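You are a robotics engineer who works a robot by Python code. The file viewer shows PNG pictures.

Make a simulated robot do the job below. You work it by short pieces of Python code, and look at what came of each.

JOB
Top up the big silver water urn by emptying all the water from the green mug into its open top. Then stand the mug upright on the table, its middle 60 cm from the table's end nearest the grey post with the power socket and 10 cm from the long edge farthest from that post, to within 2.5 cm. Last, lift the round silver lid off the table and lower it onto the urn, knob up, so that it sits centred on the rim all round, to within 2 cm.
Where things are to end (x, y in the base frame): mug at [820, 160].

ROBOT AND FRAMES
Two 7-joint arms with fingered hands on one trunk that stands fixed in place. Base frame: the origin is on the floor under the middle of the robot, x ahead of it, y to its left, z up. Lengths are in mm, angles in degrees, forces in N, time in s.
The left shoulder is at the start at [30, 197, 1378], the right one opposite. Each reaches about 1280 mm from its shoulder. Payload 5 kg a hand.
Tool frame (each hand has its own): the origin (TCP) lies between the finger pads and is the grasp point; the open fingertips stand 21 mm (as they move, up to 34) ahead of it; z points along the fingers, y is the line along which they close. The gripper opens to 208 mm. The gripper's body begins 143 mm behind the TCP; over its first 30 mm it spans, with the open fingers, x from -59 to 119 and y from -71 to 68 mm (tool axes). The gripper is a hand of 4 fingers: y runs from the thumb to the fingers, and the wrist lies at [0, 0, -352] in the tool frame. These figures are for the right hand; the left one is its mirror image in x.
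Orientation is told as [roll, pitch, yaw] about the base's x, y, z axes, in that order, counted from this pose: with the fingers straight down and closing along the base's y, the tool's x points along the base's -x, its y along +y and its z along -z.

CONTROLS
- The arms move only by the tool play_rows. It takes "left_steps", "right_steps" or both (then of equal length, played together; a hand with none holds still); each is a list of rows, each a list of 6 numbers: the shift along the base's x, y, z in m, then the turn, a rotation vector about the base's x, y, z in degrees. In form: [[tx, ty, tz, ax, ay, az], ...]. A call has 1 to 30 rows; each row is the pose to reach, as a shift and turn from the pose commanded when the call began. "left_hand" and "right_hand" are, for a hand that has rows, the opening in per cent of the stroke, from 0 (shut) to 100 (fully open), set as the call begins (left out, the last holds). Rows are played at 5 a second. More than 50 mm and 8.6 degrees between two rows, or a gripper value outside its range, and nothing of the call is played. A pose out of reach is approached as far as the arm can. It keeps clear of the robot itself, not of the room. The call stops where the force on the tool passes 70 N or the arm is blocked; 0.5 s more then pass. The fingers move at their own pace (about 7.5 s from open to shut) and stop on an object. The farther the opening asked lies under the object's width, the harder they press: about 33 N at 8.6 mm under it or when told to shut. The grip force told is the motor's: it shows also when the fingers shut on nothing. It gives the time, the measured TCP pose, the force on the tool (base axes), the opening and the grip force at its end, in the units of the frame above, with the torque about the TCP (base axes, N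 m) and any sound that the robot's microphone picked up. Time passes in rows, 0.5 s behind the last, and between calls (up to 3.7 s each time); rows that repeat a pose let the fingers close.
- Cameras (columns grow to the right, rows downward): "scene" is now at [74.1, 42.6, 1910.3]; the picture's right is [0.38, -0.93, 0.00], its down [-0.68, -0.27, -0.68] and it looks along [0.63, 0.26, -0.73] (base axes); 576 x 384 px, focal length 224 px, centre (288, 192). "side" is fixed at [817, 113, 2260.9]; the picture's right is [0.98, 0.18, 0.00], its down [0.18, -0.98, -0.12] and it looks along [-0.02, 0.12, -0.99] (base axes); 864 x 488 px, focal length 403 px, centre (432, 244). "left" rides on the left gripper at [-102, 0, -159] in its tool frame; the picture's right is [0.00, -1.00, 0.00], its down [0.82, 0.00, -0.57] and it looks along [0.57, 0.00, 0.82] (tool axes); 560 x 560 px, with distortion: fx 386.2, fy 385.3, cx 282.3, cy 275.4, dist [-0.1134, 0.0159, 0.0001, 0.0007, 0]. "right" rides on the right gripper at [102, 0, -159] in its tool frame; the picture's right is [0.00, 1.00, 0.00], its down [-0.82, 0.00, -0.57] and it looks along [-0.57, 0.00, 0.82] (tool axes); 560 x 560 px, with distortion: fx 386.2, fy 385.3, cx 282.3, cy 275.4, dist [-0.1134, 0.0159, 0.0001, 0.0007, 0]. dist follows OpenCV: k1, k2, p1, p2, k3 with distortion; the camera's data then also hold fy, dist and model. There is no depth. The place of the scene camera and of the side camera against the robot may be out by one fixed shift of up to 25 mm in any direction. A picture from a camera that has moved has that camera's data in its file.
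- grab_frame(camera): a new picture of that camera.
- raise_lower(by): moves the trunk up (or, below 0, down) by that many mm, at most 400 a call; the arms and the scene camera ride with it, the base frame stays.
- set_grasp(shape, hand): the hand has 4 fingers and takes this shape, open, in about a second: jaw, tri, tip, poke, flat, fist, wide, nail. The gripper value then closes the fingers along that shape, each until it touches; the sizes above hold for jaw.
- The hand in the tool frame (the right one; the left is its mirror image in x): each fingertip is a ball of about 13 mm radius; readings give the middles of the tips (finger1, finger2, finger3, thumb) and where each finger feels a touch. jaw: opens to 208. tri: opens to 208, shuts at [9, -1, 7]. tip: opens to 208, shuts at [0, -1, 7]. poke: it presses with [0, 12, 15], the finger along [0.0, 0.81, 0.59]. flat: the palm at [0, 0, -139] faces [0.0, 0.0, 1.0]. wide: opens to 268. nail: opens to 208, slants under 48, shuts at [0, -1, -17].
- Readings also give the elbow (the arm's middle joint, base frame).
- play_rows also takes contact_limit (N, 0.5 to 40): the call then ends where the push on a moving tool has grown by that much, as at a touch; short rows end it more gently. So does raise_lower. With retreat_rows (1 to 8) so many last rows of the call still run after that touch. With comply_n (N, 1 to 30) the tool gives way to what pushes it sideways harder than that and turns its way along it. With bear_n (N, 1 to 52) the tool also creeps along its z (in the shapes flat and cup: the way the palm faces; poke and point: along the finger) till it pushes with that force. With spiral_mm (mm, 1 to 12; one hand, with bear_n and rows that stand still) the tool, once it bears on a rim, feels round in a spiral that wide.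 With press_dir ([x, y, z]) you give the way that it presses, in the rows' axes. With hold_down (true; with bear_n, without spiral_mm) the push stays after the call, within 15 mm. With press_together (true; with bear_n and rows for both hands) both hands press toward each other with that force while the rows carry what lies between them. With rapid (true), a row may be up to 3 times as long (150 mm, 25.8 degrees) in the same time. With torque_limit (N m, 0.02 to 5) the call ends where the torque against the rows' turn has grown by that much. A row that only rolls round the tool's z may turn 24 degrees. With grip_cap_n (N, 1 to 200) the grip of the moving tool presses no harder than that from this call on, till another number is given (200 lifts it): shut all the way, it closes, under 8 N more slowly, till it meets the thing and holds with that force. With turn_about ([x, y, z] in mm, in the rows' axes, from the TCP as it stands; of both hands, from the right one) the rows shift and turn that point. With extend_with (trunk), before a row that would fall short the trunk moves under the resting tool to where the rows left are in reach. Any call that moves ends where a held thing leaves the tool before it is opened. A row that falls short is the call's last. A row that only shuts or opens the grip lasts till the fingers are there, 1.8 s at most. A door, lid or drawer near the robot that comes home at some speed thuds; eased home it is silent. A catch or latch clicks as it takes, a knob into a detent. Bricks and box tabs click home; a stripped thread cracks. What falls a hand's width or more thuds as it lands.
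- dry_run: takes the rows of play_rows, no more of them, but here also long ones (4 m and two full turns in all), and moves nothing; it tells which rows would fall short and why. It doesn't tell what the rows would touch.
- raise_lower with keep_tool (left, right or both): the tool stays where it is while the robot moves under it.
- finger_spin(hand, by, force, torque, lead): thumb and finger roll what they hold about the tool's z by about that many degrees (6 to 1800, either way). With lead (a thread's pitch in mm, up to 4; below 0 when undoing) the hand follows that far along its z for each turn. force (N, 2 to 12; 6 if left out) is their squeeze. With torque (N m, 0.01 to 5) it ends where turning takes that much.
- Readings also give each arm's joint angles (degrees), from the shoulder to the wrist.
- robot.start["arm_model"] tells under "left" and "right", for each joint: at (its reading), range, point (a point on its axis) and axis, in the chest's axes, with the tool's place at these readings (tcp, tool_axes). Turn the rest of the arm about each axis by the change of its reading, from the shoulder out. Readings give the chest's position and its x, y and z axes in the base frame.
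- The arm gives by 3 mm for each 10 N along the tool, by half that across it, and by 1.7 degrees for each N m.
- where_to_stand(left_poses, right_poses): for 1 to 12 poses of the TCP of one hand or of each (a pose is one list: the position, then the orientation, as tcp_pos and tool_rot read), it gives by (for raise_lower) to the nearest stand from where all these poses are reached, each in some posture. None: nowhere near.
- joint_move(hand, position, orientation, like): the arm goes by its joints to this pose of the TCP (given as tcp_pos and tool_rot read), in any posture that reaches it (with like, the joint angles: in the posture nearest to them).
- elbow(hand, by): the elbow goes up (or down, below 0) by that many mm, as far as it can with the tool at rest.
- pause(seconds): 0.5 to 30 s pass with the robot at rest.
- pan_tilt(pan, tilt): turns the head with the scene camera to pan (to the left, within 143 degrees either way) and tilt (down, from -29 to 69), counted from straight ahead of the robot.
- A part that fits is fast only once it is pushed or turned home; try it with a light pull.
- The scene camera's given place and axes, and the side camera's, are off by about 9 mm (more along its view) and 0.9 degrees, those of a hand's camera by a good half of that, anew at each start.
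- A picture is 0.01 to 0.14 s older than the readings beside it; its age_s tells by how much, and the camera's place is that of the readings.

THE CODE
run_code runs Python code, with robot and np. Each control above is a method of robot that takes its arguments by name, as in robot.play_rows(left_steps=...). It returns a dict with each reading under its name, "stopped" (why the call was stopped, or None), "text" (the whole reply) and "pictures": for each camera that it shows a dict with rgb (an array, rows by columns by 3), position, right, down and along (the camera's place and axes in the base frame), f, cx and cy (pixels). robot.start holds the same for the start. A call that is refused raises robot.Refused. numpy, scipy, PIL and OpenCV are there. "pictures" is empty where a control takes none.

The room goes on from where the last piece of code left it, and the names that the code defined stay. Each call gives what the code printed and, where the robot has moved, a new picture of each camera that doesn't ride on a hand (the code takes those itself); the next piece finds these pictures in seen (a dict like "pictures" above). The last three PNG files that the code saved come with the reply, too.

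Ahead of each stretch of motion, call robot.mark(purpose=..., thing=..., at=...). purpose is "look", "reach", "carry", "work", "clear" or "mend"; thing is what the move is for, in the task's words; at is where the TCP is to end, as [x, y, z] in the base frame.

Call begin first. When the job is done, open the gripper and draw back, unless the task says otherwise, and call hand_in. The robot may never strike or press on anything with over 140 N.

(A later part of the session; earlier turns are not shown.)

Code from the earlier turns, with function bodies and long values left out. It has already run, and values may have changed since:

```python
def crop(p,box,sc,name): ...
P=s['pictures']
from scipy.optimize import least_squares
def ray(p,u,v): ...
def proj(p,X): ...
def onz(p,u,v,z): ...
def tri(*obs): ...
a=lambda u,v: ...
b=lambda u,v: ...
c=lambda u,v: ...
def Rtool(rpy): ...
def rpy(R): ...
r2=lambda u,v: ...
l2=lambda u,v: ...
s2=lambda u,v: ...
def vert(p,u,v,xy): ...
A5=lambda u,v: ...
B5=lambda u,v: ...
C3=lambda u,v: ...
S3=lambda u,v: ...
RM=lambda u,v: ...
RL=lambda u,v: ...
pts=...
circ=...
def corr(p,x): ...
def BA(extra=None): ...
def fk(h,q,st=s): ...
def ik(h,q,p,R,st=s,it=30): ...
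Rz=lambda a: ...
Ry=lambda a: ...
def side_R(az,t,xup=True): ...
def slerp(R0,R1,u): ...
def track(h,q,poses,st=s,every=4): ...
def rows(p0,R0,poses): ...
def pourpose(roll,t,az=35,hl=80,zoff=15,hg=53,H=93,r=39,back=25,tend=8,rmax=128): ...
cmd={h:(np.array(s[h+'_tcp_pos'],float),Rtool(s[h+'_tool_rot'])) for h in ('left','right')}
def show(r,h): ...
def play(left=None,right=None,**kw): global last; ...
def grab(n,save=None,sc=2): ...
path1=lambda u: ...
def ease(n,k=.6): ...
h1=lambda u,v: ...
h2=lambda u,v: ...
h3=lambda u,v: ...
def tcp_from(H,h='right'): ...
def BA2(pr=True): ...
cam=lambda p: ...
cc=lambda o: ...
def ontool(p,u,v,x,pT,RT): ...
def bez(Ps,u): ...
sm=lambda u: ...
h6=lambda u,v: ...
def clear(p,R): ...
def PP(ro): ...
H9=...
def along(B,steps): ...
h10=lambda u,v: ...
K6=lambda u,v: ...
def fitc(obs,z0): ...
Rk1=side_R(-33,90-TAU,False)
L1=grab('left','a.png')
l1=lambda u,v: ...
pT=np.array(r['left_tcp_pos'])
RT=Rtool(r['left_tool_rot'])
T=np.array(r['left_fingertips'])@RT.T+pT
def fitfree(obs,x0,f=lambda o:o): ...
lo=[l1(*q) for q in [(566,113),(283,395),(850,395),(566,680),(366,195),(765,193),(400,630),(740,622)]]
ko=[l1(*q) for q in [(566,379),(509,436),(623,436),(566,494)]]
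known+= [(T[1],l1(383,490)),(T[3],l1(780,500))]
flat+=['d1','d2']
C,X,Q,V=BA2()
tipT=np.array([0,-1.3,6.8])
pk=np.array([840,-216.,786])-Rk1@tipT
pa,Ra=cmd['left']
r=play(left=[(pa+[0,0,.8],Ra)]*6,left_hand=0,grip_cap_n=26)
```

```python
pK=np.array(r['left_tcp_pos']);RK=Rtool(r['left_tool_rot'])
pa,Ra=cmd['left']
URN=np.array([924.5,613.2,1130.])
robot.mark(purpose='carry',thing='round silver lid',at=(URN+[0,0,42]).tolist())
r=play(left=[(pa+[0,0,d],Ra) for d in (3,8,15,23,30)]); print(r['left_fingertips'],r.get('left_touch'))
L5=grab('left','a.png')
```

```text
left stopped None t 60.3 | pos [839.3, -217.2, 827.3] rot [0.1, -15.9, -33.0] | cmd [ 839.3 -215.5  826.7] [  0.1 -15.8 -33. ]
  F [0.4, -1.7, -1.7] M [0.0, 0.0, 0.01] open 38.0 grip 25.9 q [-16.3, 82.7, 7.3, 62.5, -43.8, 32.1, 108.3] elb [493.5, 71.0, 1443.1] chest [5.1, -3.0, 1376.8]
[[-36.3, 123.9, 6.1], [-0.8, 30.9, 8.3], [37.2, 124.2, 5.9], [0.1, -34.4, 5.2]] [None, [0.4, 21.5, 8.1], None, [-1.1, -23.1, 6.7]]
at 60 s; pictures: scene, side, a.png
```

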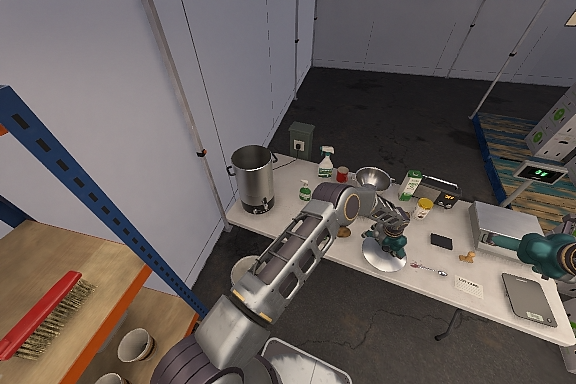

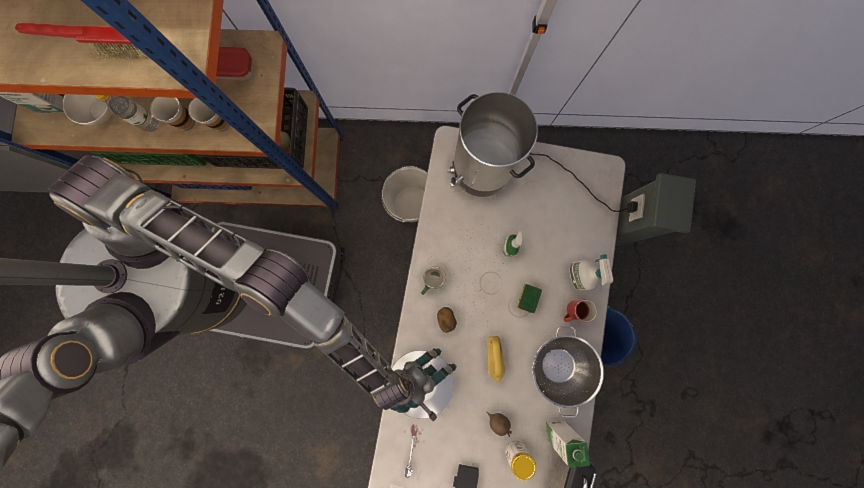

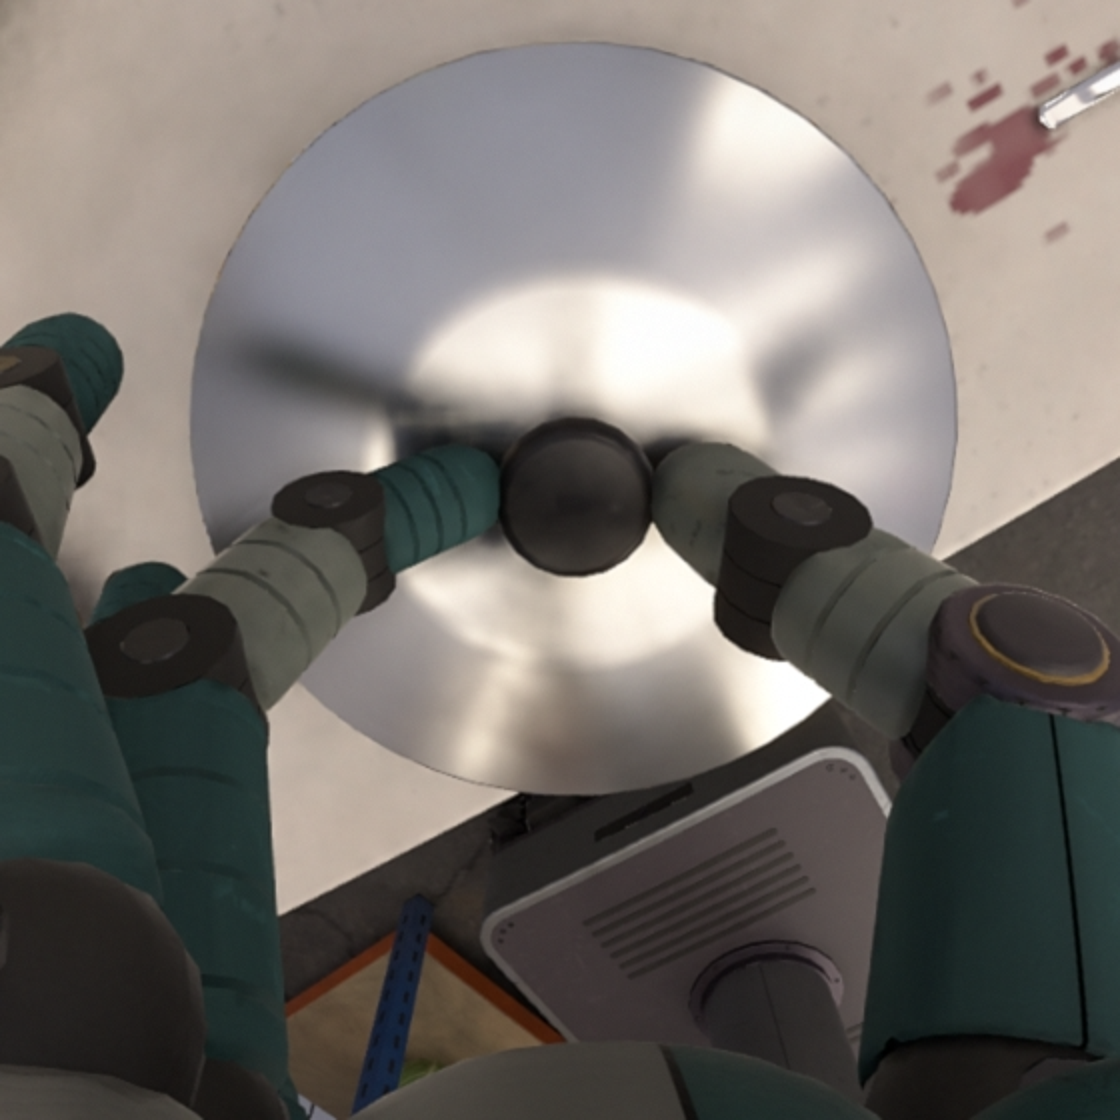

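```python
pa,Ra=cmd['left']; lidT=RK.T@(np.array([840,-216.8,759.])-pK); print(lidT)
Ru=Rz(57)@Ra; pu=URN+[0,0,2]-Ru@lidT; print(pu)
hov=pu+[0,0,40]
ps=[(p,Rz(57*sm(u))@Ra) for p,u in along([pa,[835,-200,1080],[845,80,1280],[915,580,1262],hov],[11,22,33,42]+[46]*22+[40,29,17,6])]
print([(round(np.hypot(*(p[:2]-URN[:2]))),round(p[2]-57-1130)) for p,_ in ps[14:]])
d=robot.dry_run(left_steps=rows(pa,Ra,ps))['text']; print(d)
if d.startswith('every'):
    robot.mark(purpose='carry',thing='round silver lid',at=pu.tolist())
    r=play(left=ps); print(r.get('left_touch'))
    L6=grab('left','a.png'); S6=grab('side'); crop(S6,(420,50,580,210),6,'b.png'); E6=grab('scene'); crop(E6,(205,105,305,225),9,'c.png')
```

```text
[ 9.08 -0.61 37.75]
[ 922.87  613.07 1170.8 ]
len 1029.0 max step 39.0
[(496, -4), (459, 8), (422, 19), (384, 28), (345, 35), (307, 42), (268, 46), (229, 50), (190, 52), (151, 52), (112, 51), (73, 47), (40, 42), (16, 35), (4, 28), (2, 24)]
every row is in reach
left fingertips at the last pose, as now bent (base frame): [[907.0, 741.0, 1217.0], [913.0, 642.0, 1204.0], [842.0, 713.0, 1196.0], [938.0, 583.0, 1207.0]]
left stopped None t 67.5 | pos [925.8, 613.2, 1213.7] rot [0.0, -15.9, 24.1] | cmd [ 922.9  613.1 1210.8] [  0.1 -15.8  24. ]
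  F [0.4, 0.4, -3.2] M [0.0, 0.0, 0.01] open 37.8 grip 26.2 q [21.0, 53.6, 3.0, 35.8, -23.1, 68.0, 96.1] elb [414.3, 418.7, 1561.2] chest [4.6, 0.4, 1375.7]
[None, [0.9, 20.6, 8.1], None, [-0.8, -22.6, 7.8]]
at 68 s; pictures: scene, side, a.png, b.png, c.png
```

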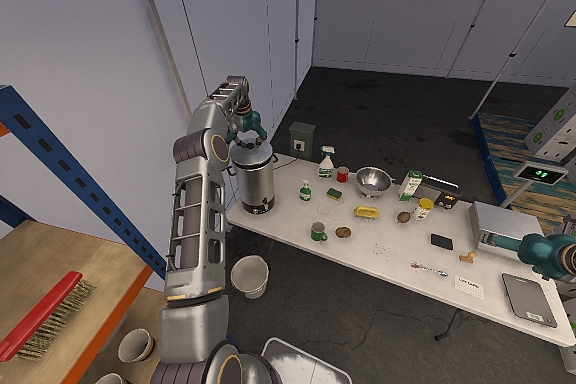

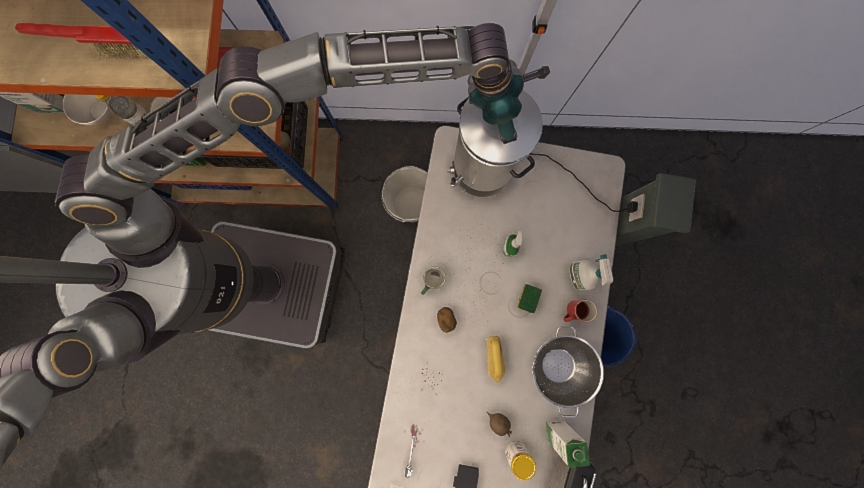

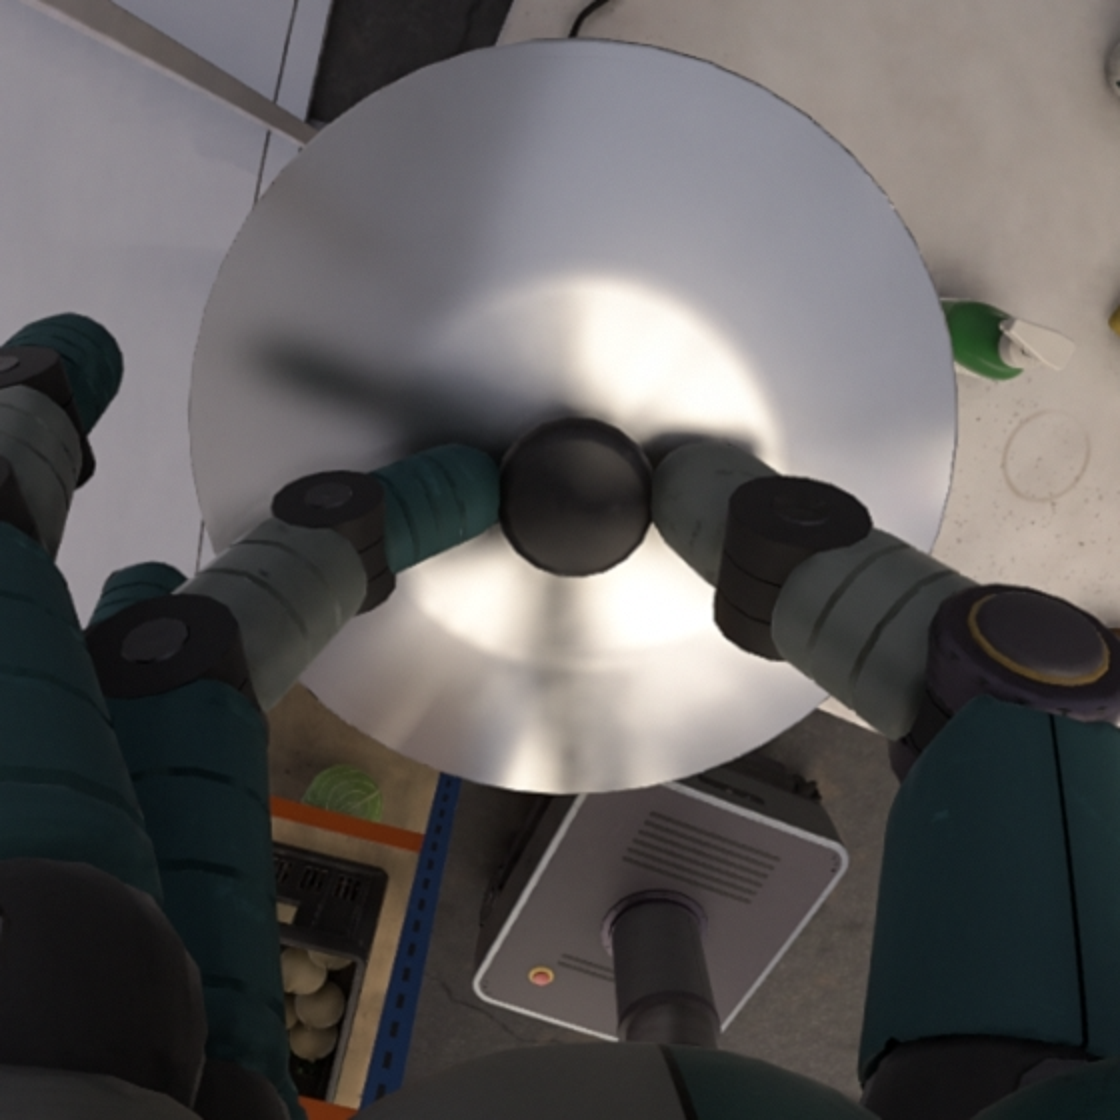

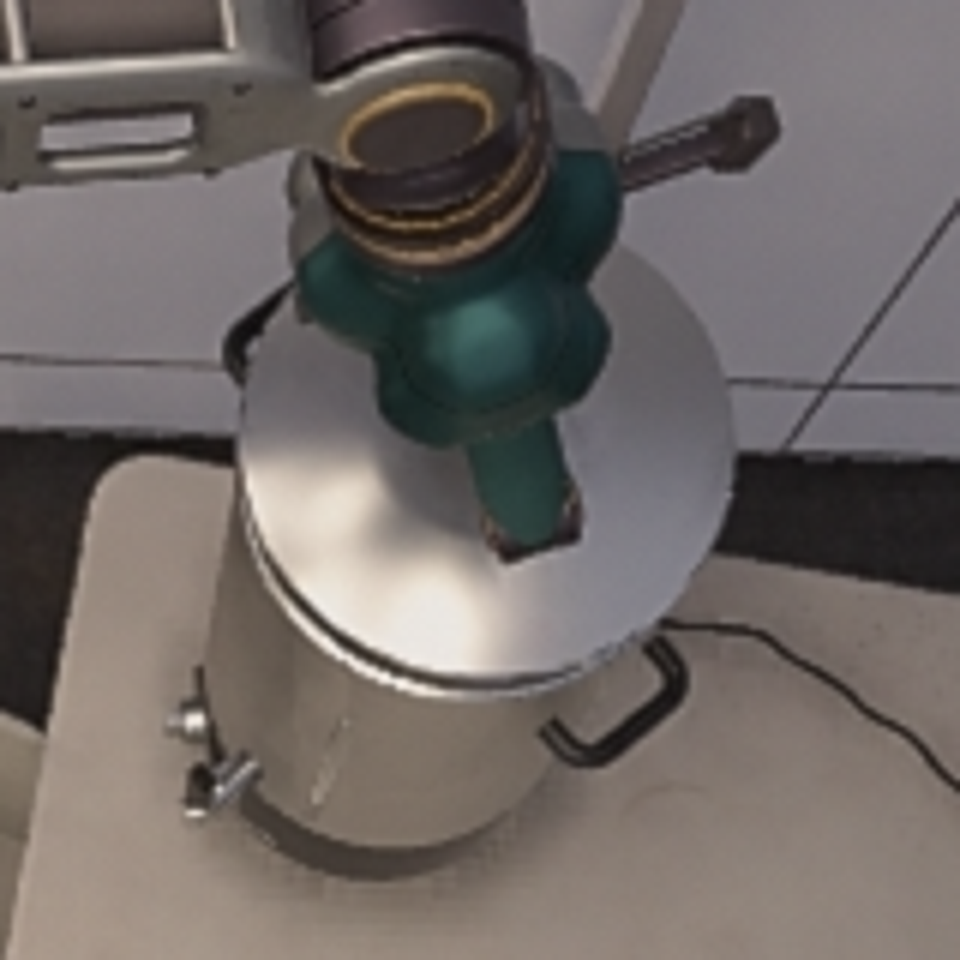

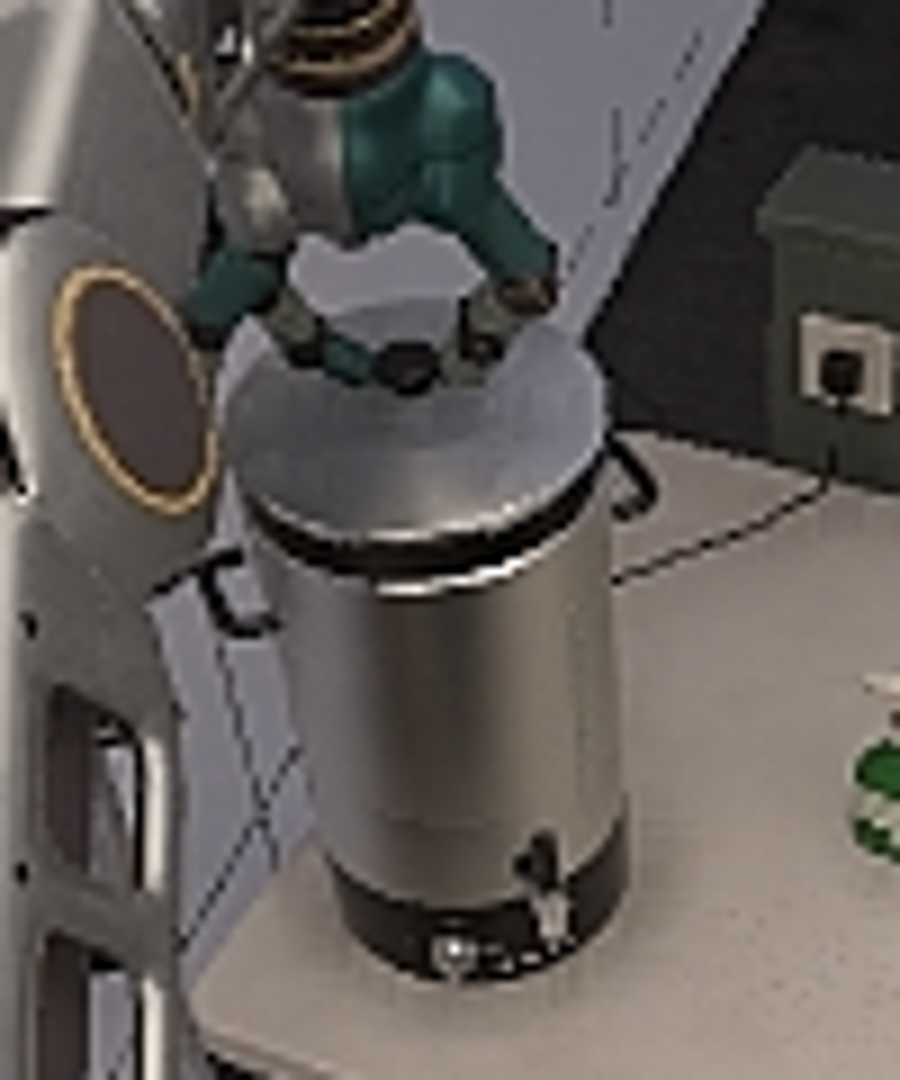

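```python
Sx=lambda u,v:(P['side'],420+u/6,50+v/6)
Ex=lambda u,v:(E6,205+u/9,105+v/9)
def fitz(obs,z,rad=None):
    Y=np.array([onz(*cc(o),z)[:2] for o in obs])
    R=least_squares(lambda x:np.linalg.norm(Y-x[:2],axis=1)-(rad or x[2]),[925,613,115]); return R.x
lc=np.array(r['left_tcp_pos'])+Rtool(r['left_tool_rot'])@lidT; print('lid by arm',lc, tcp_from(L6,'left'))
print('lid side',fitz([Sx(*q) for q in [(735,440),(241,440),(490,680),(690,300),(680,597),(310,610),(400,665),(622,243)]],lc[2]-1))
print('urn side',fitz(circ['urn'][1][:8],1130))
print('lid scene',fitz([Ex(*q) for q in [(227,430),(606,400),(400,541),(425,297),(520,508),(290,515)]],lc[2]-1))
print('urn scene',fitz([Ex(*q) for q in [(405,587),(500,578),(570,522),(300,565),(255,520),(608,465)]],1130,112.6))
print('ring in left cam',onz(*cc((L6,1046/2,456/2)),741),X['ring'])
```

```text
lid by arm [ 927.52  613.3  1174.9 ] (array([ 924.67,  614.38, 1212.77]), array([ -0.02, -15.96,  24.3 ]))
lid side [924.75 611.22 117.38]
urn side [924.94 613.54 112.73]
lid scene [922.98 611.13 118.35]
urn scene [922.25 610.55 115.  ]
ring in left cam [1028.88  185.6   741.  ] [1029.65  181.6   742.04]
at 68 s; pictures: none, as the robot has not moved
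```

```python
pa,Ra=cmd['left']
robot.mark(purpose='carry',thing='round silver lid',at=pu.tolist())
r=play(left=[(pa+[-.5*min(1,d/12),1.3*min(1,d/12),-d],Ra) for d in (5,10,15,20,25,30,34,37,40,42,44,46,48,50,52)],contact_limit=4)
print(r.get('left_touch'))
L7=grab('left','a.png'); S7=grab('side'); crop(S7,(420,50,580,210),6,'b.png'); E7=grab('scene'); crop(E7,(205,105,305,225),9,'c.png')
```

```text
left stopped stopped in row 10 (left hand): the force on the tool changed by as much as was asked; the commanded pose now lies on the row's line, as far along as the tool got t 70.1 | pos [922.1, 612.7, 1175.5] rot [0.1, -15.8, 24.1] | cmd [ 922.1  612.7 1175.5] [  0.1 -15.8  24.1]
  F [0.4, 0.4, -1.5] M [0.01, 0.05, 0.03] open 38.0 grip 25.8 q [21.8, 53.7, 2.4, 40.2, -22.9, 63.6, 96.8] elb [412.6, 424.7, 1560.5] chest [4.7, 0.4, 1375.7]
[None, [0.3, 21.6, 8.3], None, [-0.9, -22.8, 6.4]]
at 70 s; pictures: scene, side, a.png, b.png, c.png
```

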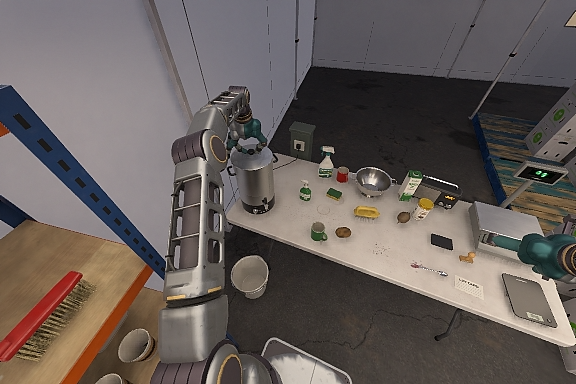

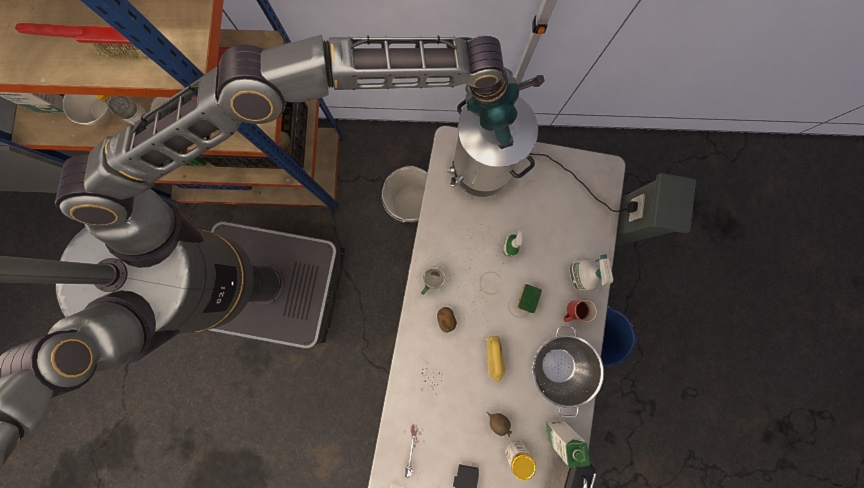

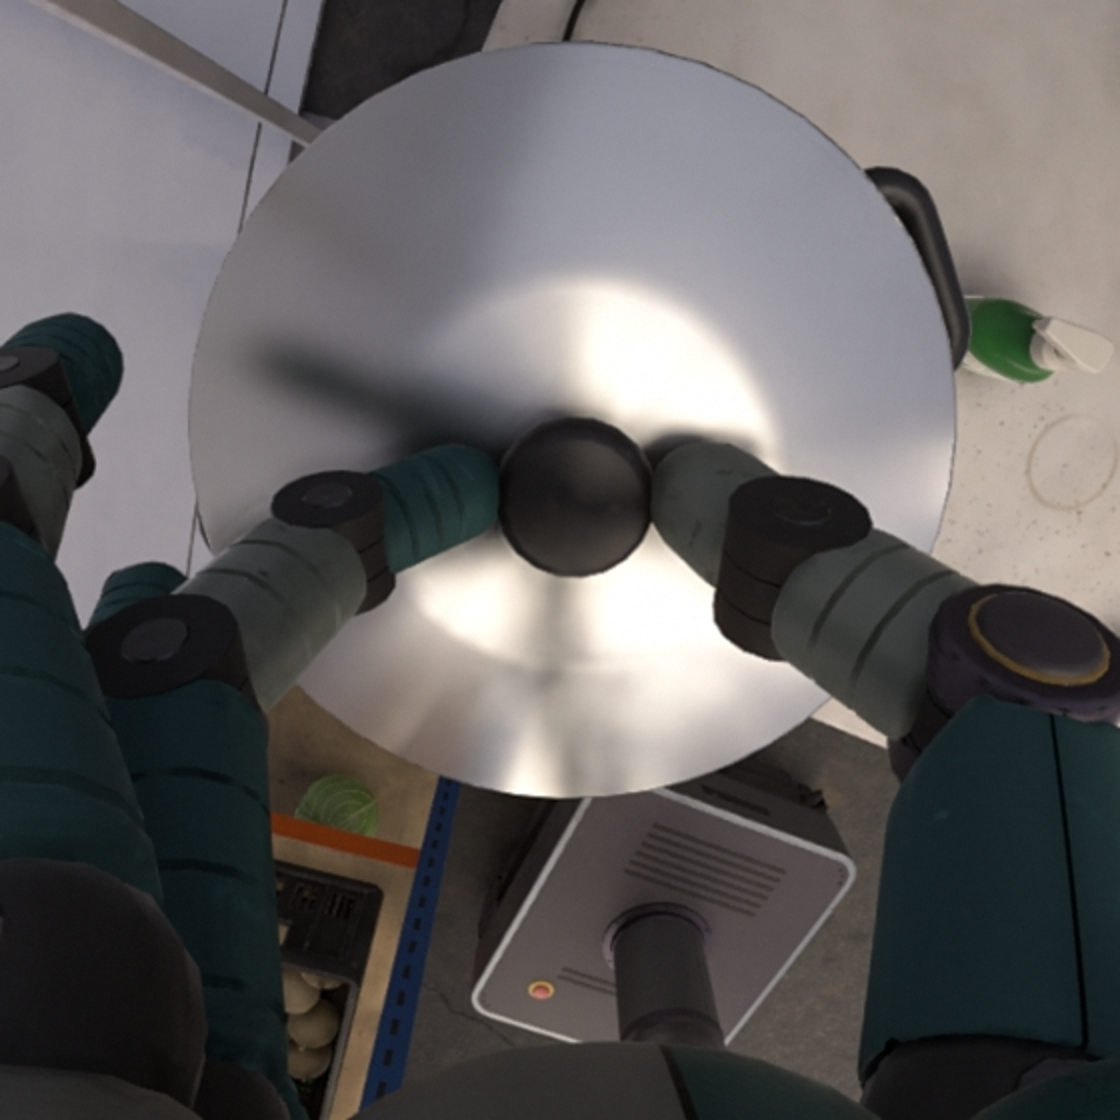

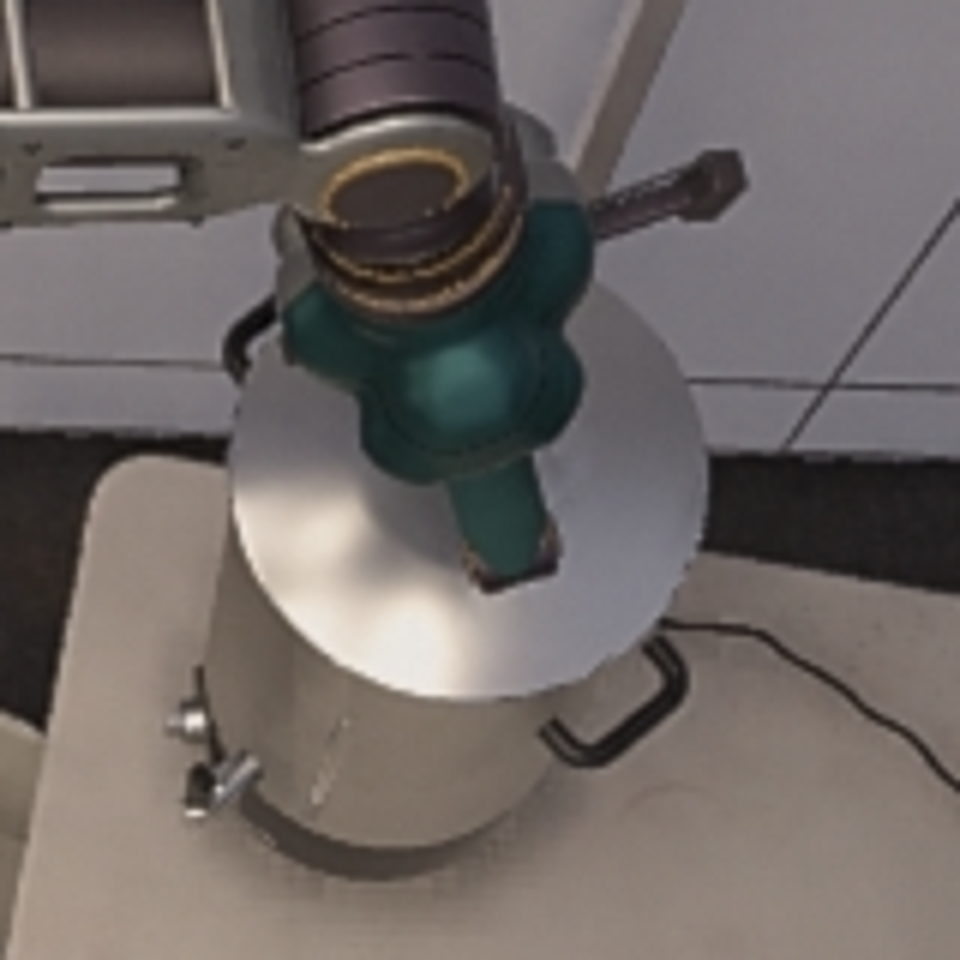

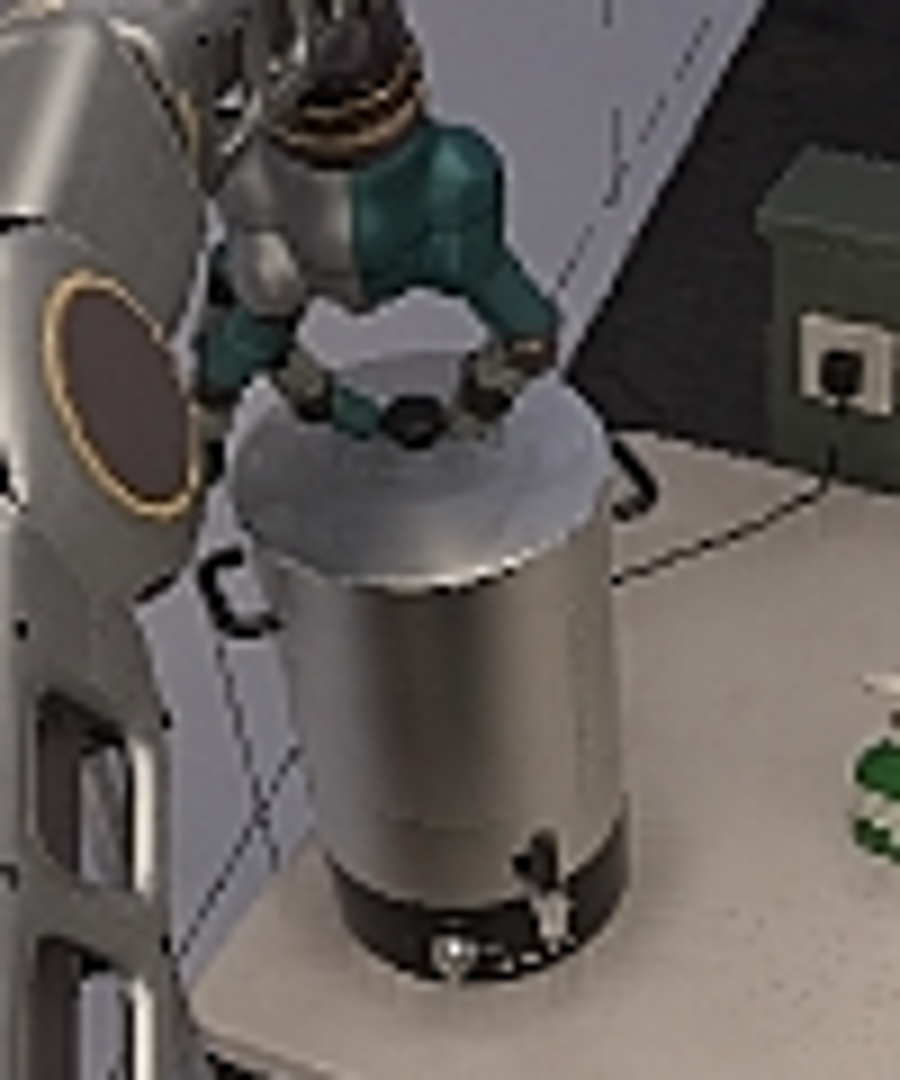

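```python
pa,Ra=cmd['left']; end=np.array([790,430,1340.])
robot.mark(purpose='clear',thing='round silver lid',at=end.tolist())
r=play(left=[(pa,Ra)],left_hand=33); print(r.get('left_touch'))
if r['left_opening']>52:
    ps=[(p,Rz(-8*sm(u))@Ra) for p,u in along([pa,pa-120*Ra[:,2],end],[7,16,27,38,44,44,42,34,21,8])]
    r=play(left=ps,left_hand=65)
L8=grab('left','a.png'); S8=grab('side'); crop(S8,(400,70,580,310),5,'b.png'); E8=grab('scene'); crop(E8,(205,125,365,255),7,'c.png')
```

```text
left stopped None t 71.7 | pos [922.0, 612.2, 1175.6] rot [0.0, -15.8, 24.1] | cmd [ 922.1  612.7 1175.5] [  0.1 -15.8  24.1]
  F [-0.1, 0.0, 0.5] M [0.02, 0.01, 0.0] open 67.4 grip 0.0 q [21.7, 53.7, 2.4, 40.3, -22.9, 63.5, 96.9] elb [412.5, 425.7, 1557.4] chest [4.4, 0.2, 1375.7]
None
len 294.0 max step 46.0
left stopped None t 74.9 | pos [789.4, 431.9, 1340.4] rot [0.2, -15.7, 15.9] | cmd [ 790.  430. 1340.] [  0.1 -15.8  16.1]
  F [0.2, -1.1, -0.3] M [0.01, 0.02, -0.01] open 132.3 grip 0.0 q [10.1, 23.4, 3.1, 80.6, -26.7, 59.2, 106.3] elb [256.8, 374.7, 1759.6] chest [5.7, -1.0, 1376.4]
at 75 s; pictures: scene, side, a.png, b.png, c.png
```

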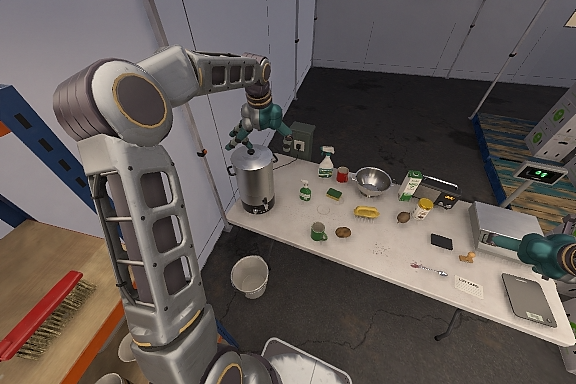

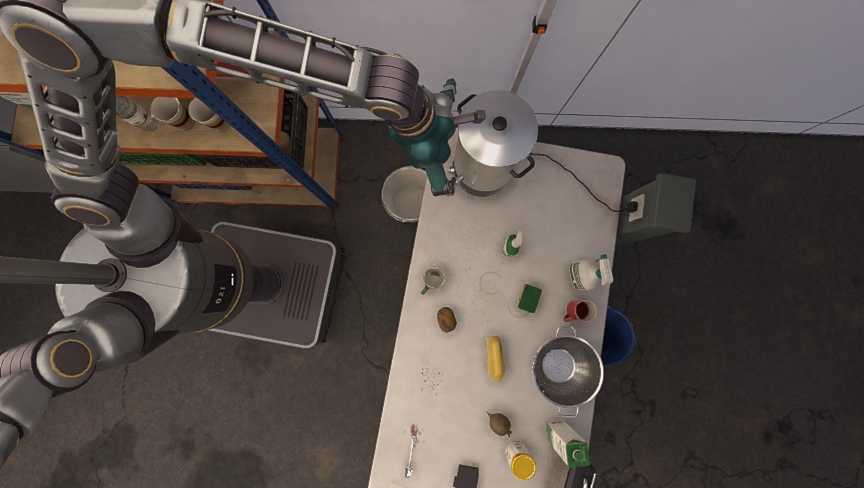

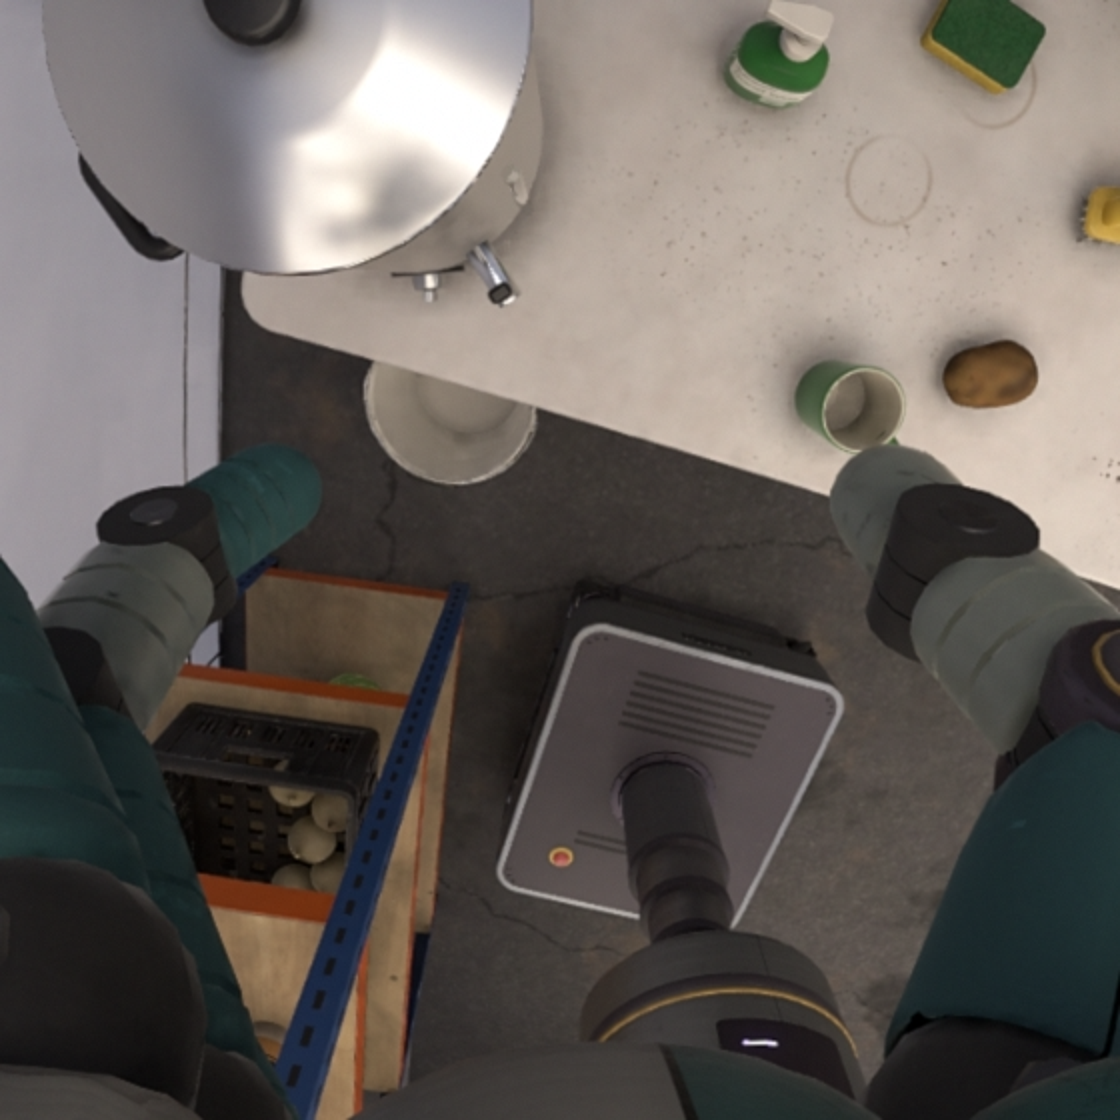

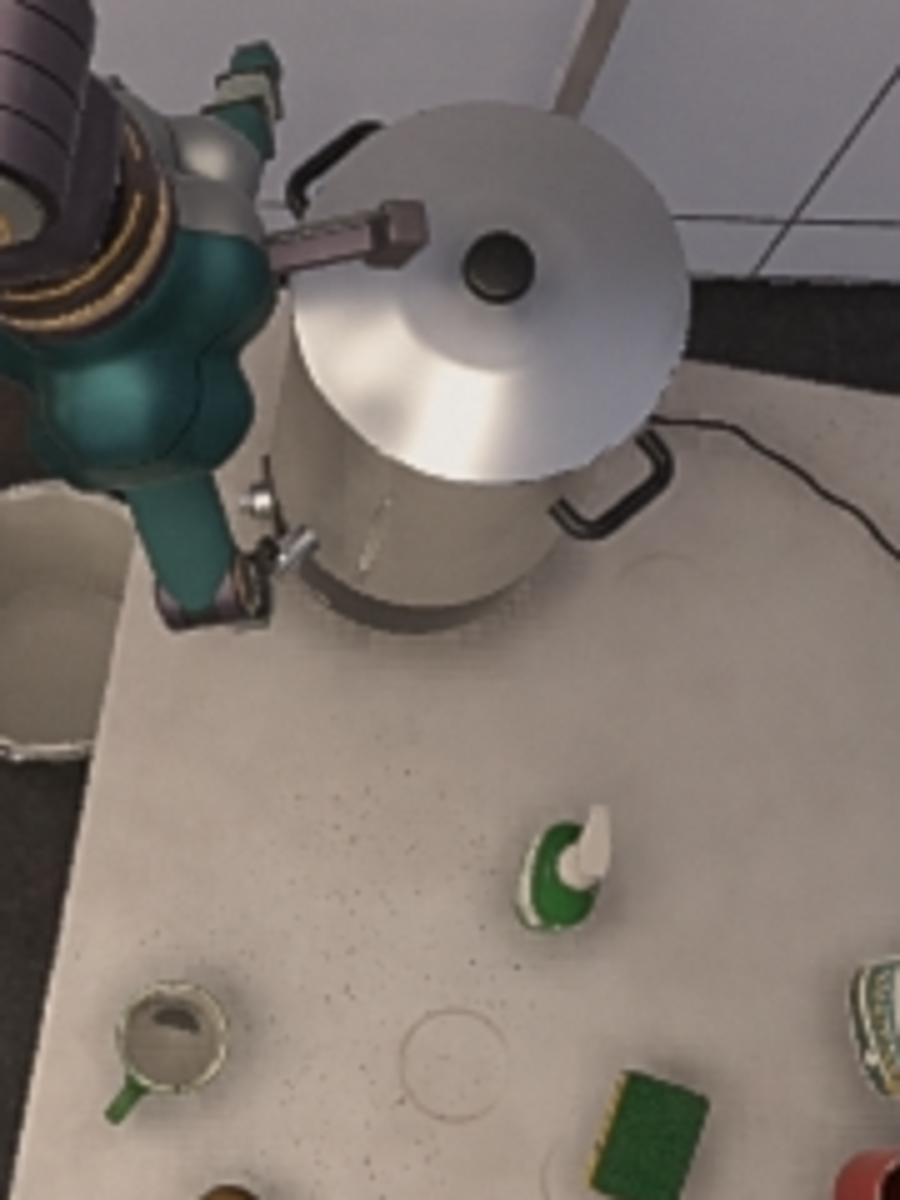

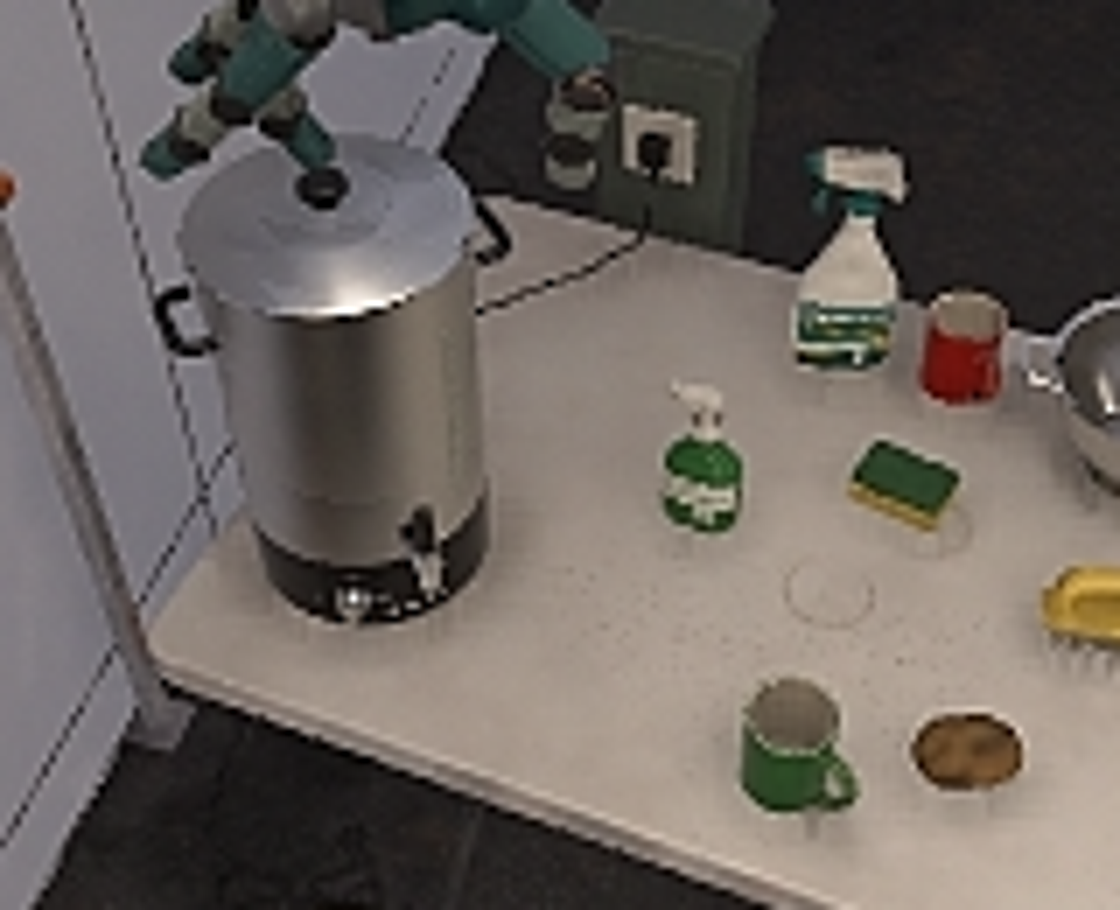

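```python
Sy=lambda u,v:(P['side'],400+u/5,70+v/5)
print('lid',fitz([Sy(*q) for q in [(490,101),(690,300),(492,483),(293,300),(630,152),(355,430)]],1135),'knob',onz(*cc(Sy(499,266)),1167),'urn',Q['urn'])
m=onz(*cc(Sy(173,1036)),836); print('mug',m,onz(*cc((L8,864/2,409/2)),836))
print('from long edge',m[0]-onz(*cc(a(140,900)),741)[0],'from end',onz(*cc(a(330,226)),741)[1]-m[1])
crop(L8,(390,170,465,235),12,'a.png'); crop(H9,(175,130,375,310),5,'b.png')
```

```text
lid [922.46 613.23 116.6 ] knob [ 921.28  613.43 1167.  ] urn [ 924.26  613.24 1129.63  112.62]
mug [817.9  161.75 836.  ] [817.65 162.34 836.  ]
from long edge 97.19564592445022 from end 598.1031940315548
at 75 s; pictures: a.png, b.png
```

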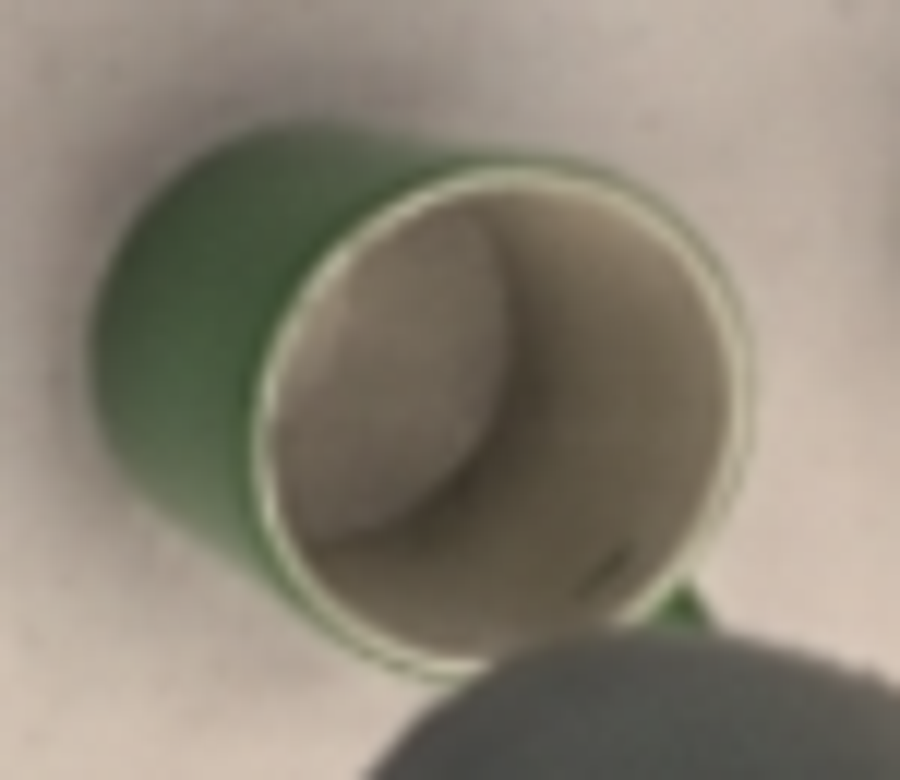

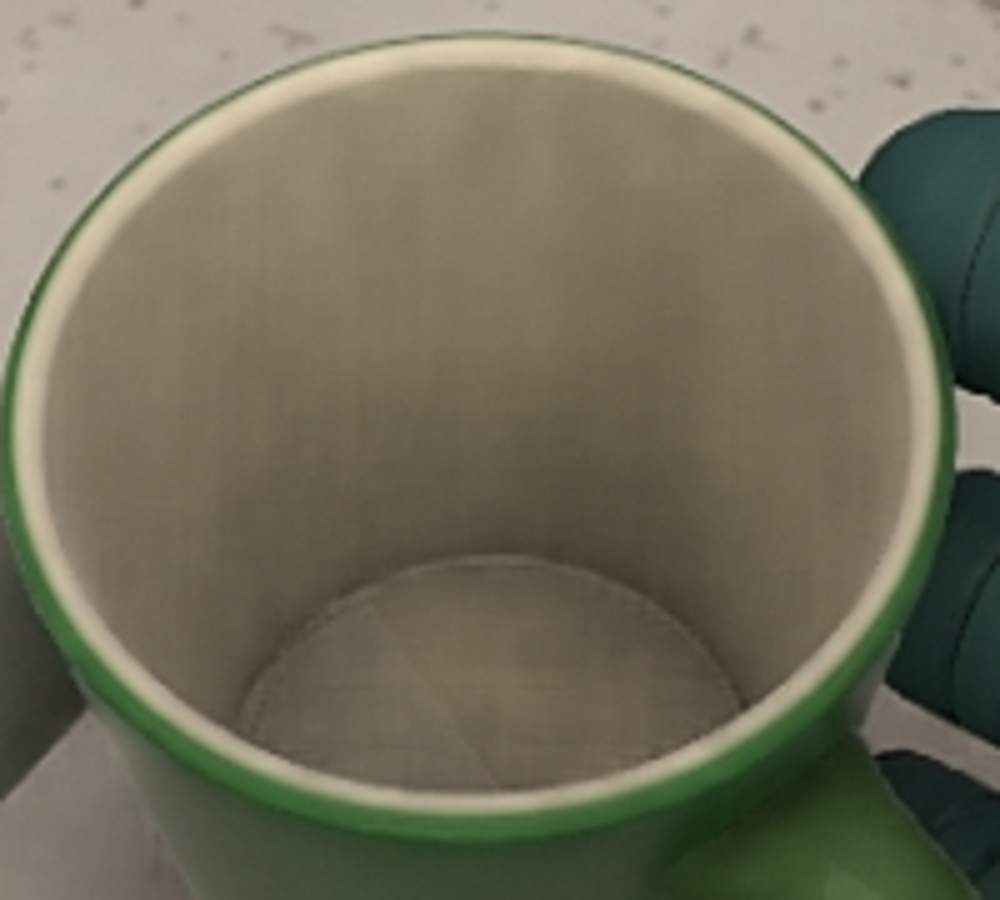

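Request:
hand_in()

```text
Handed in.
```

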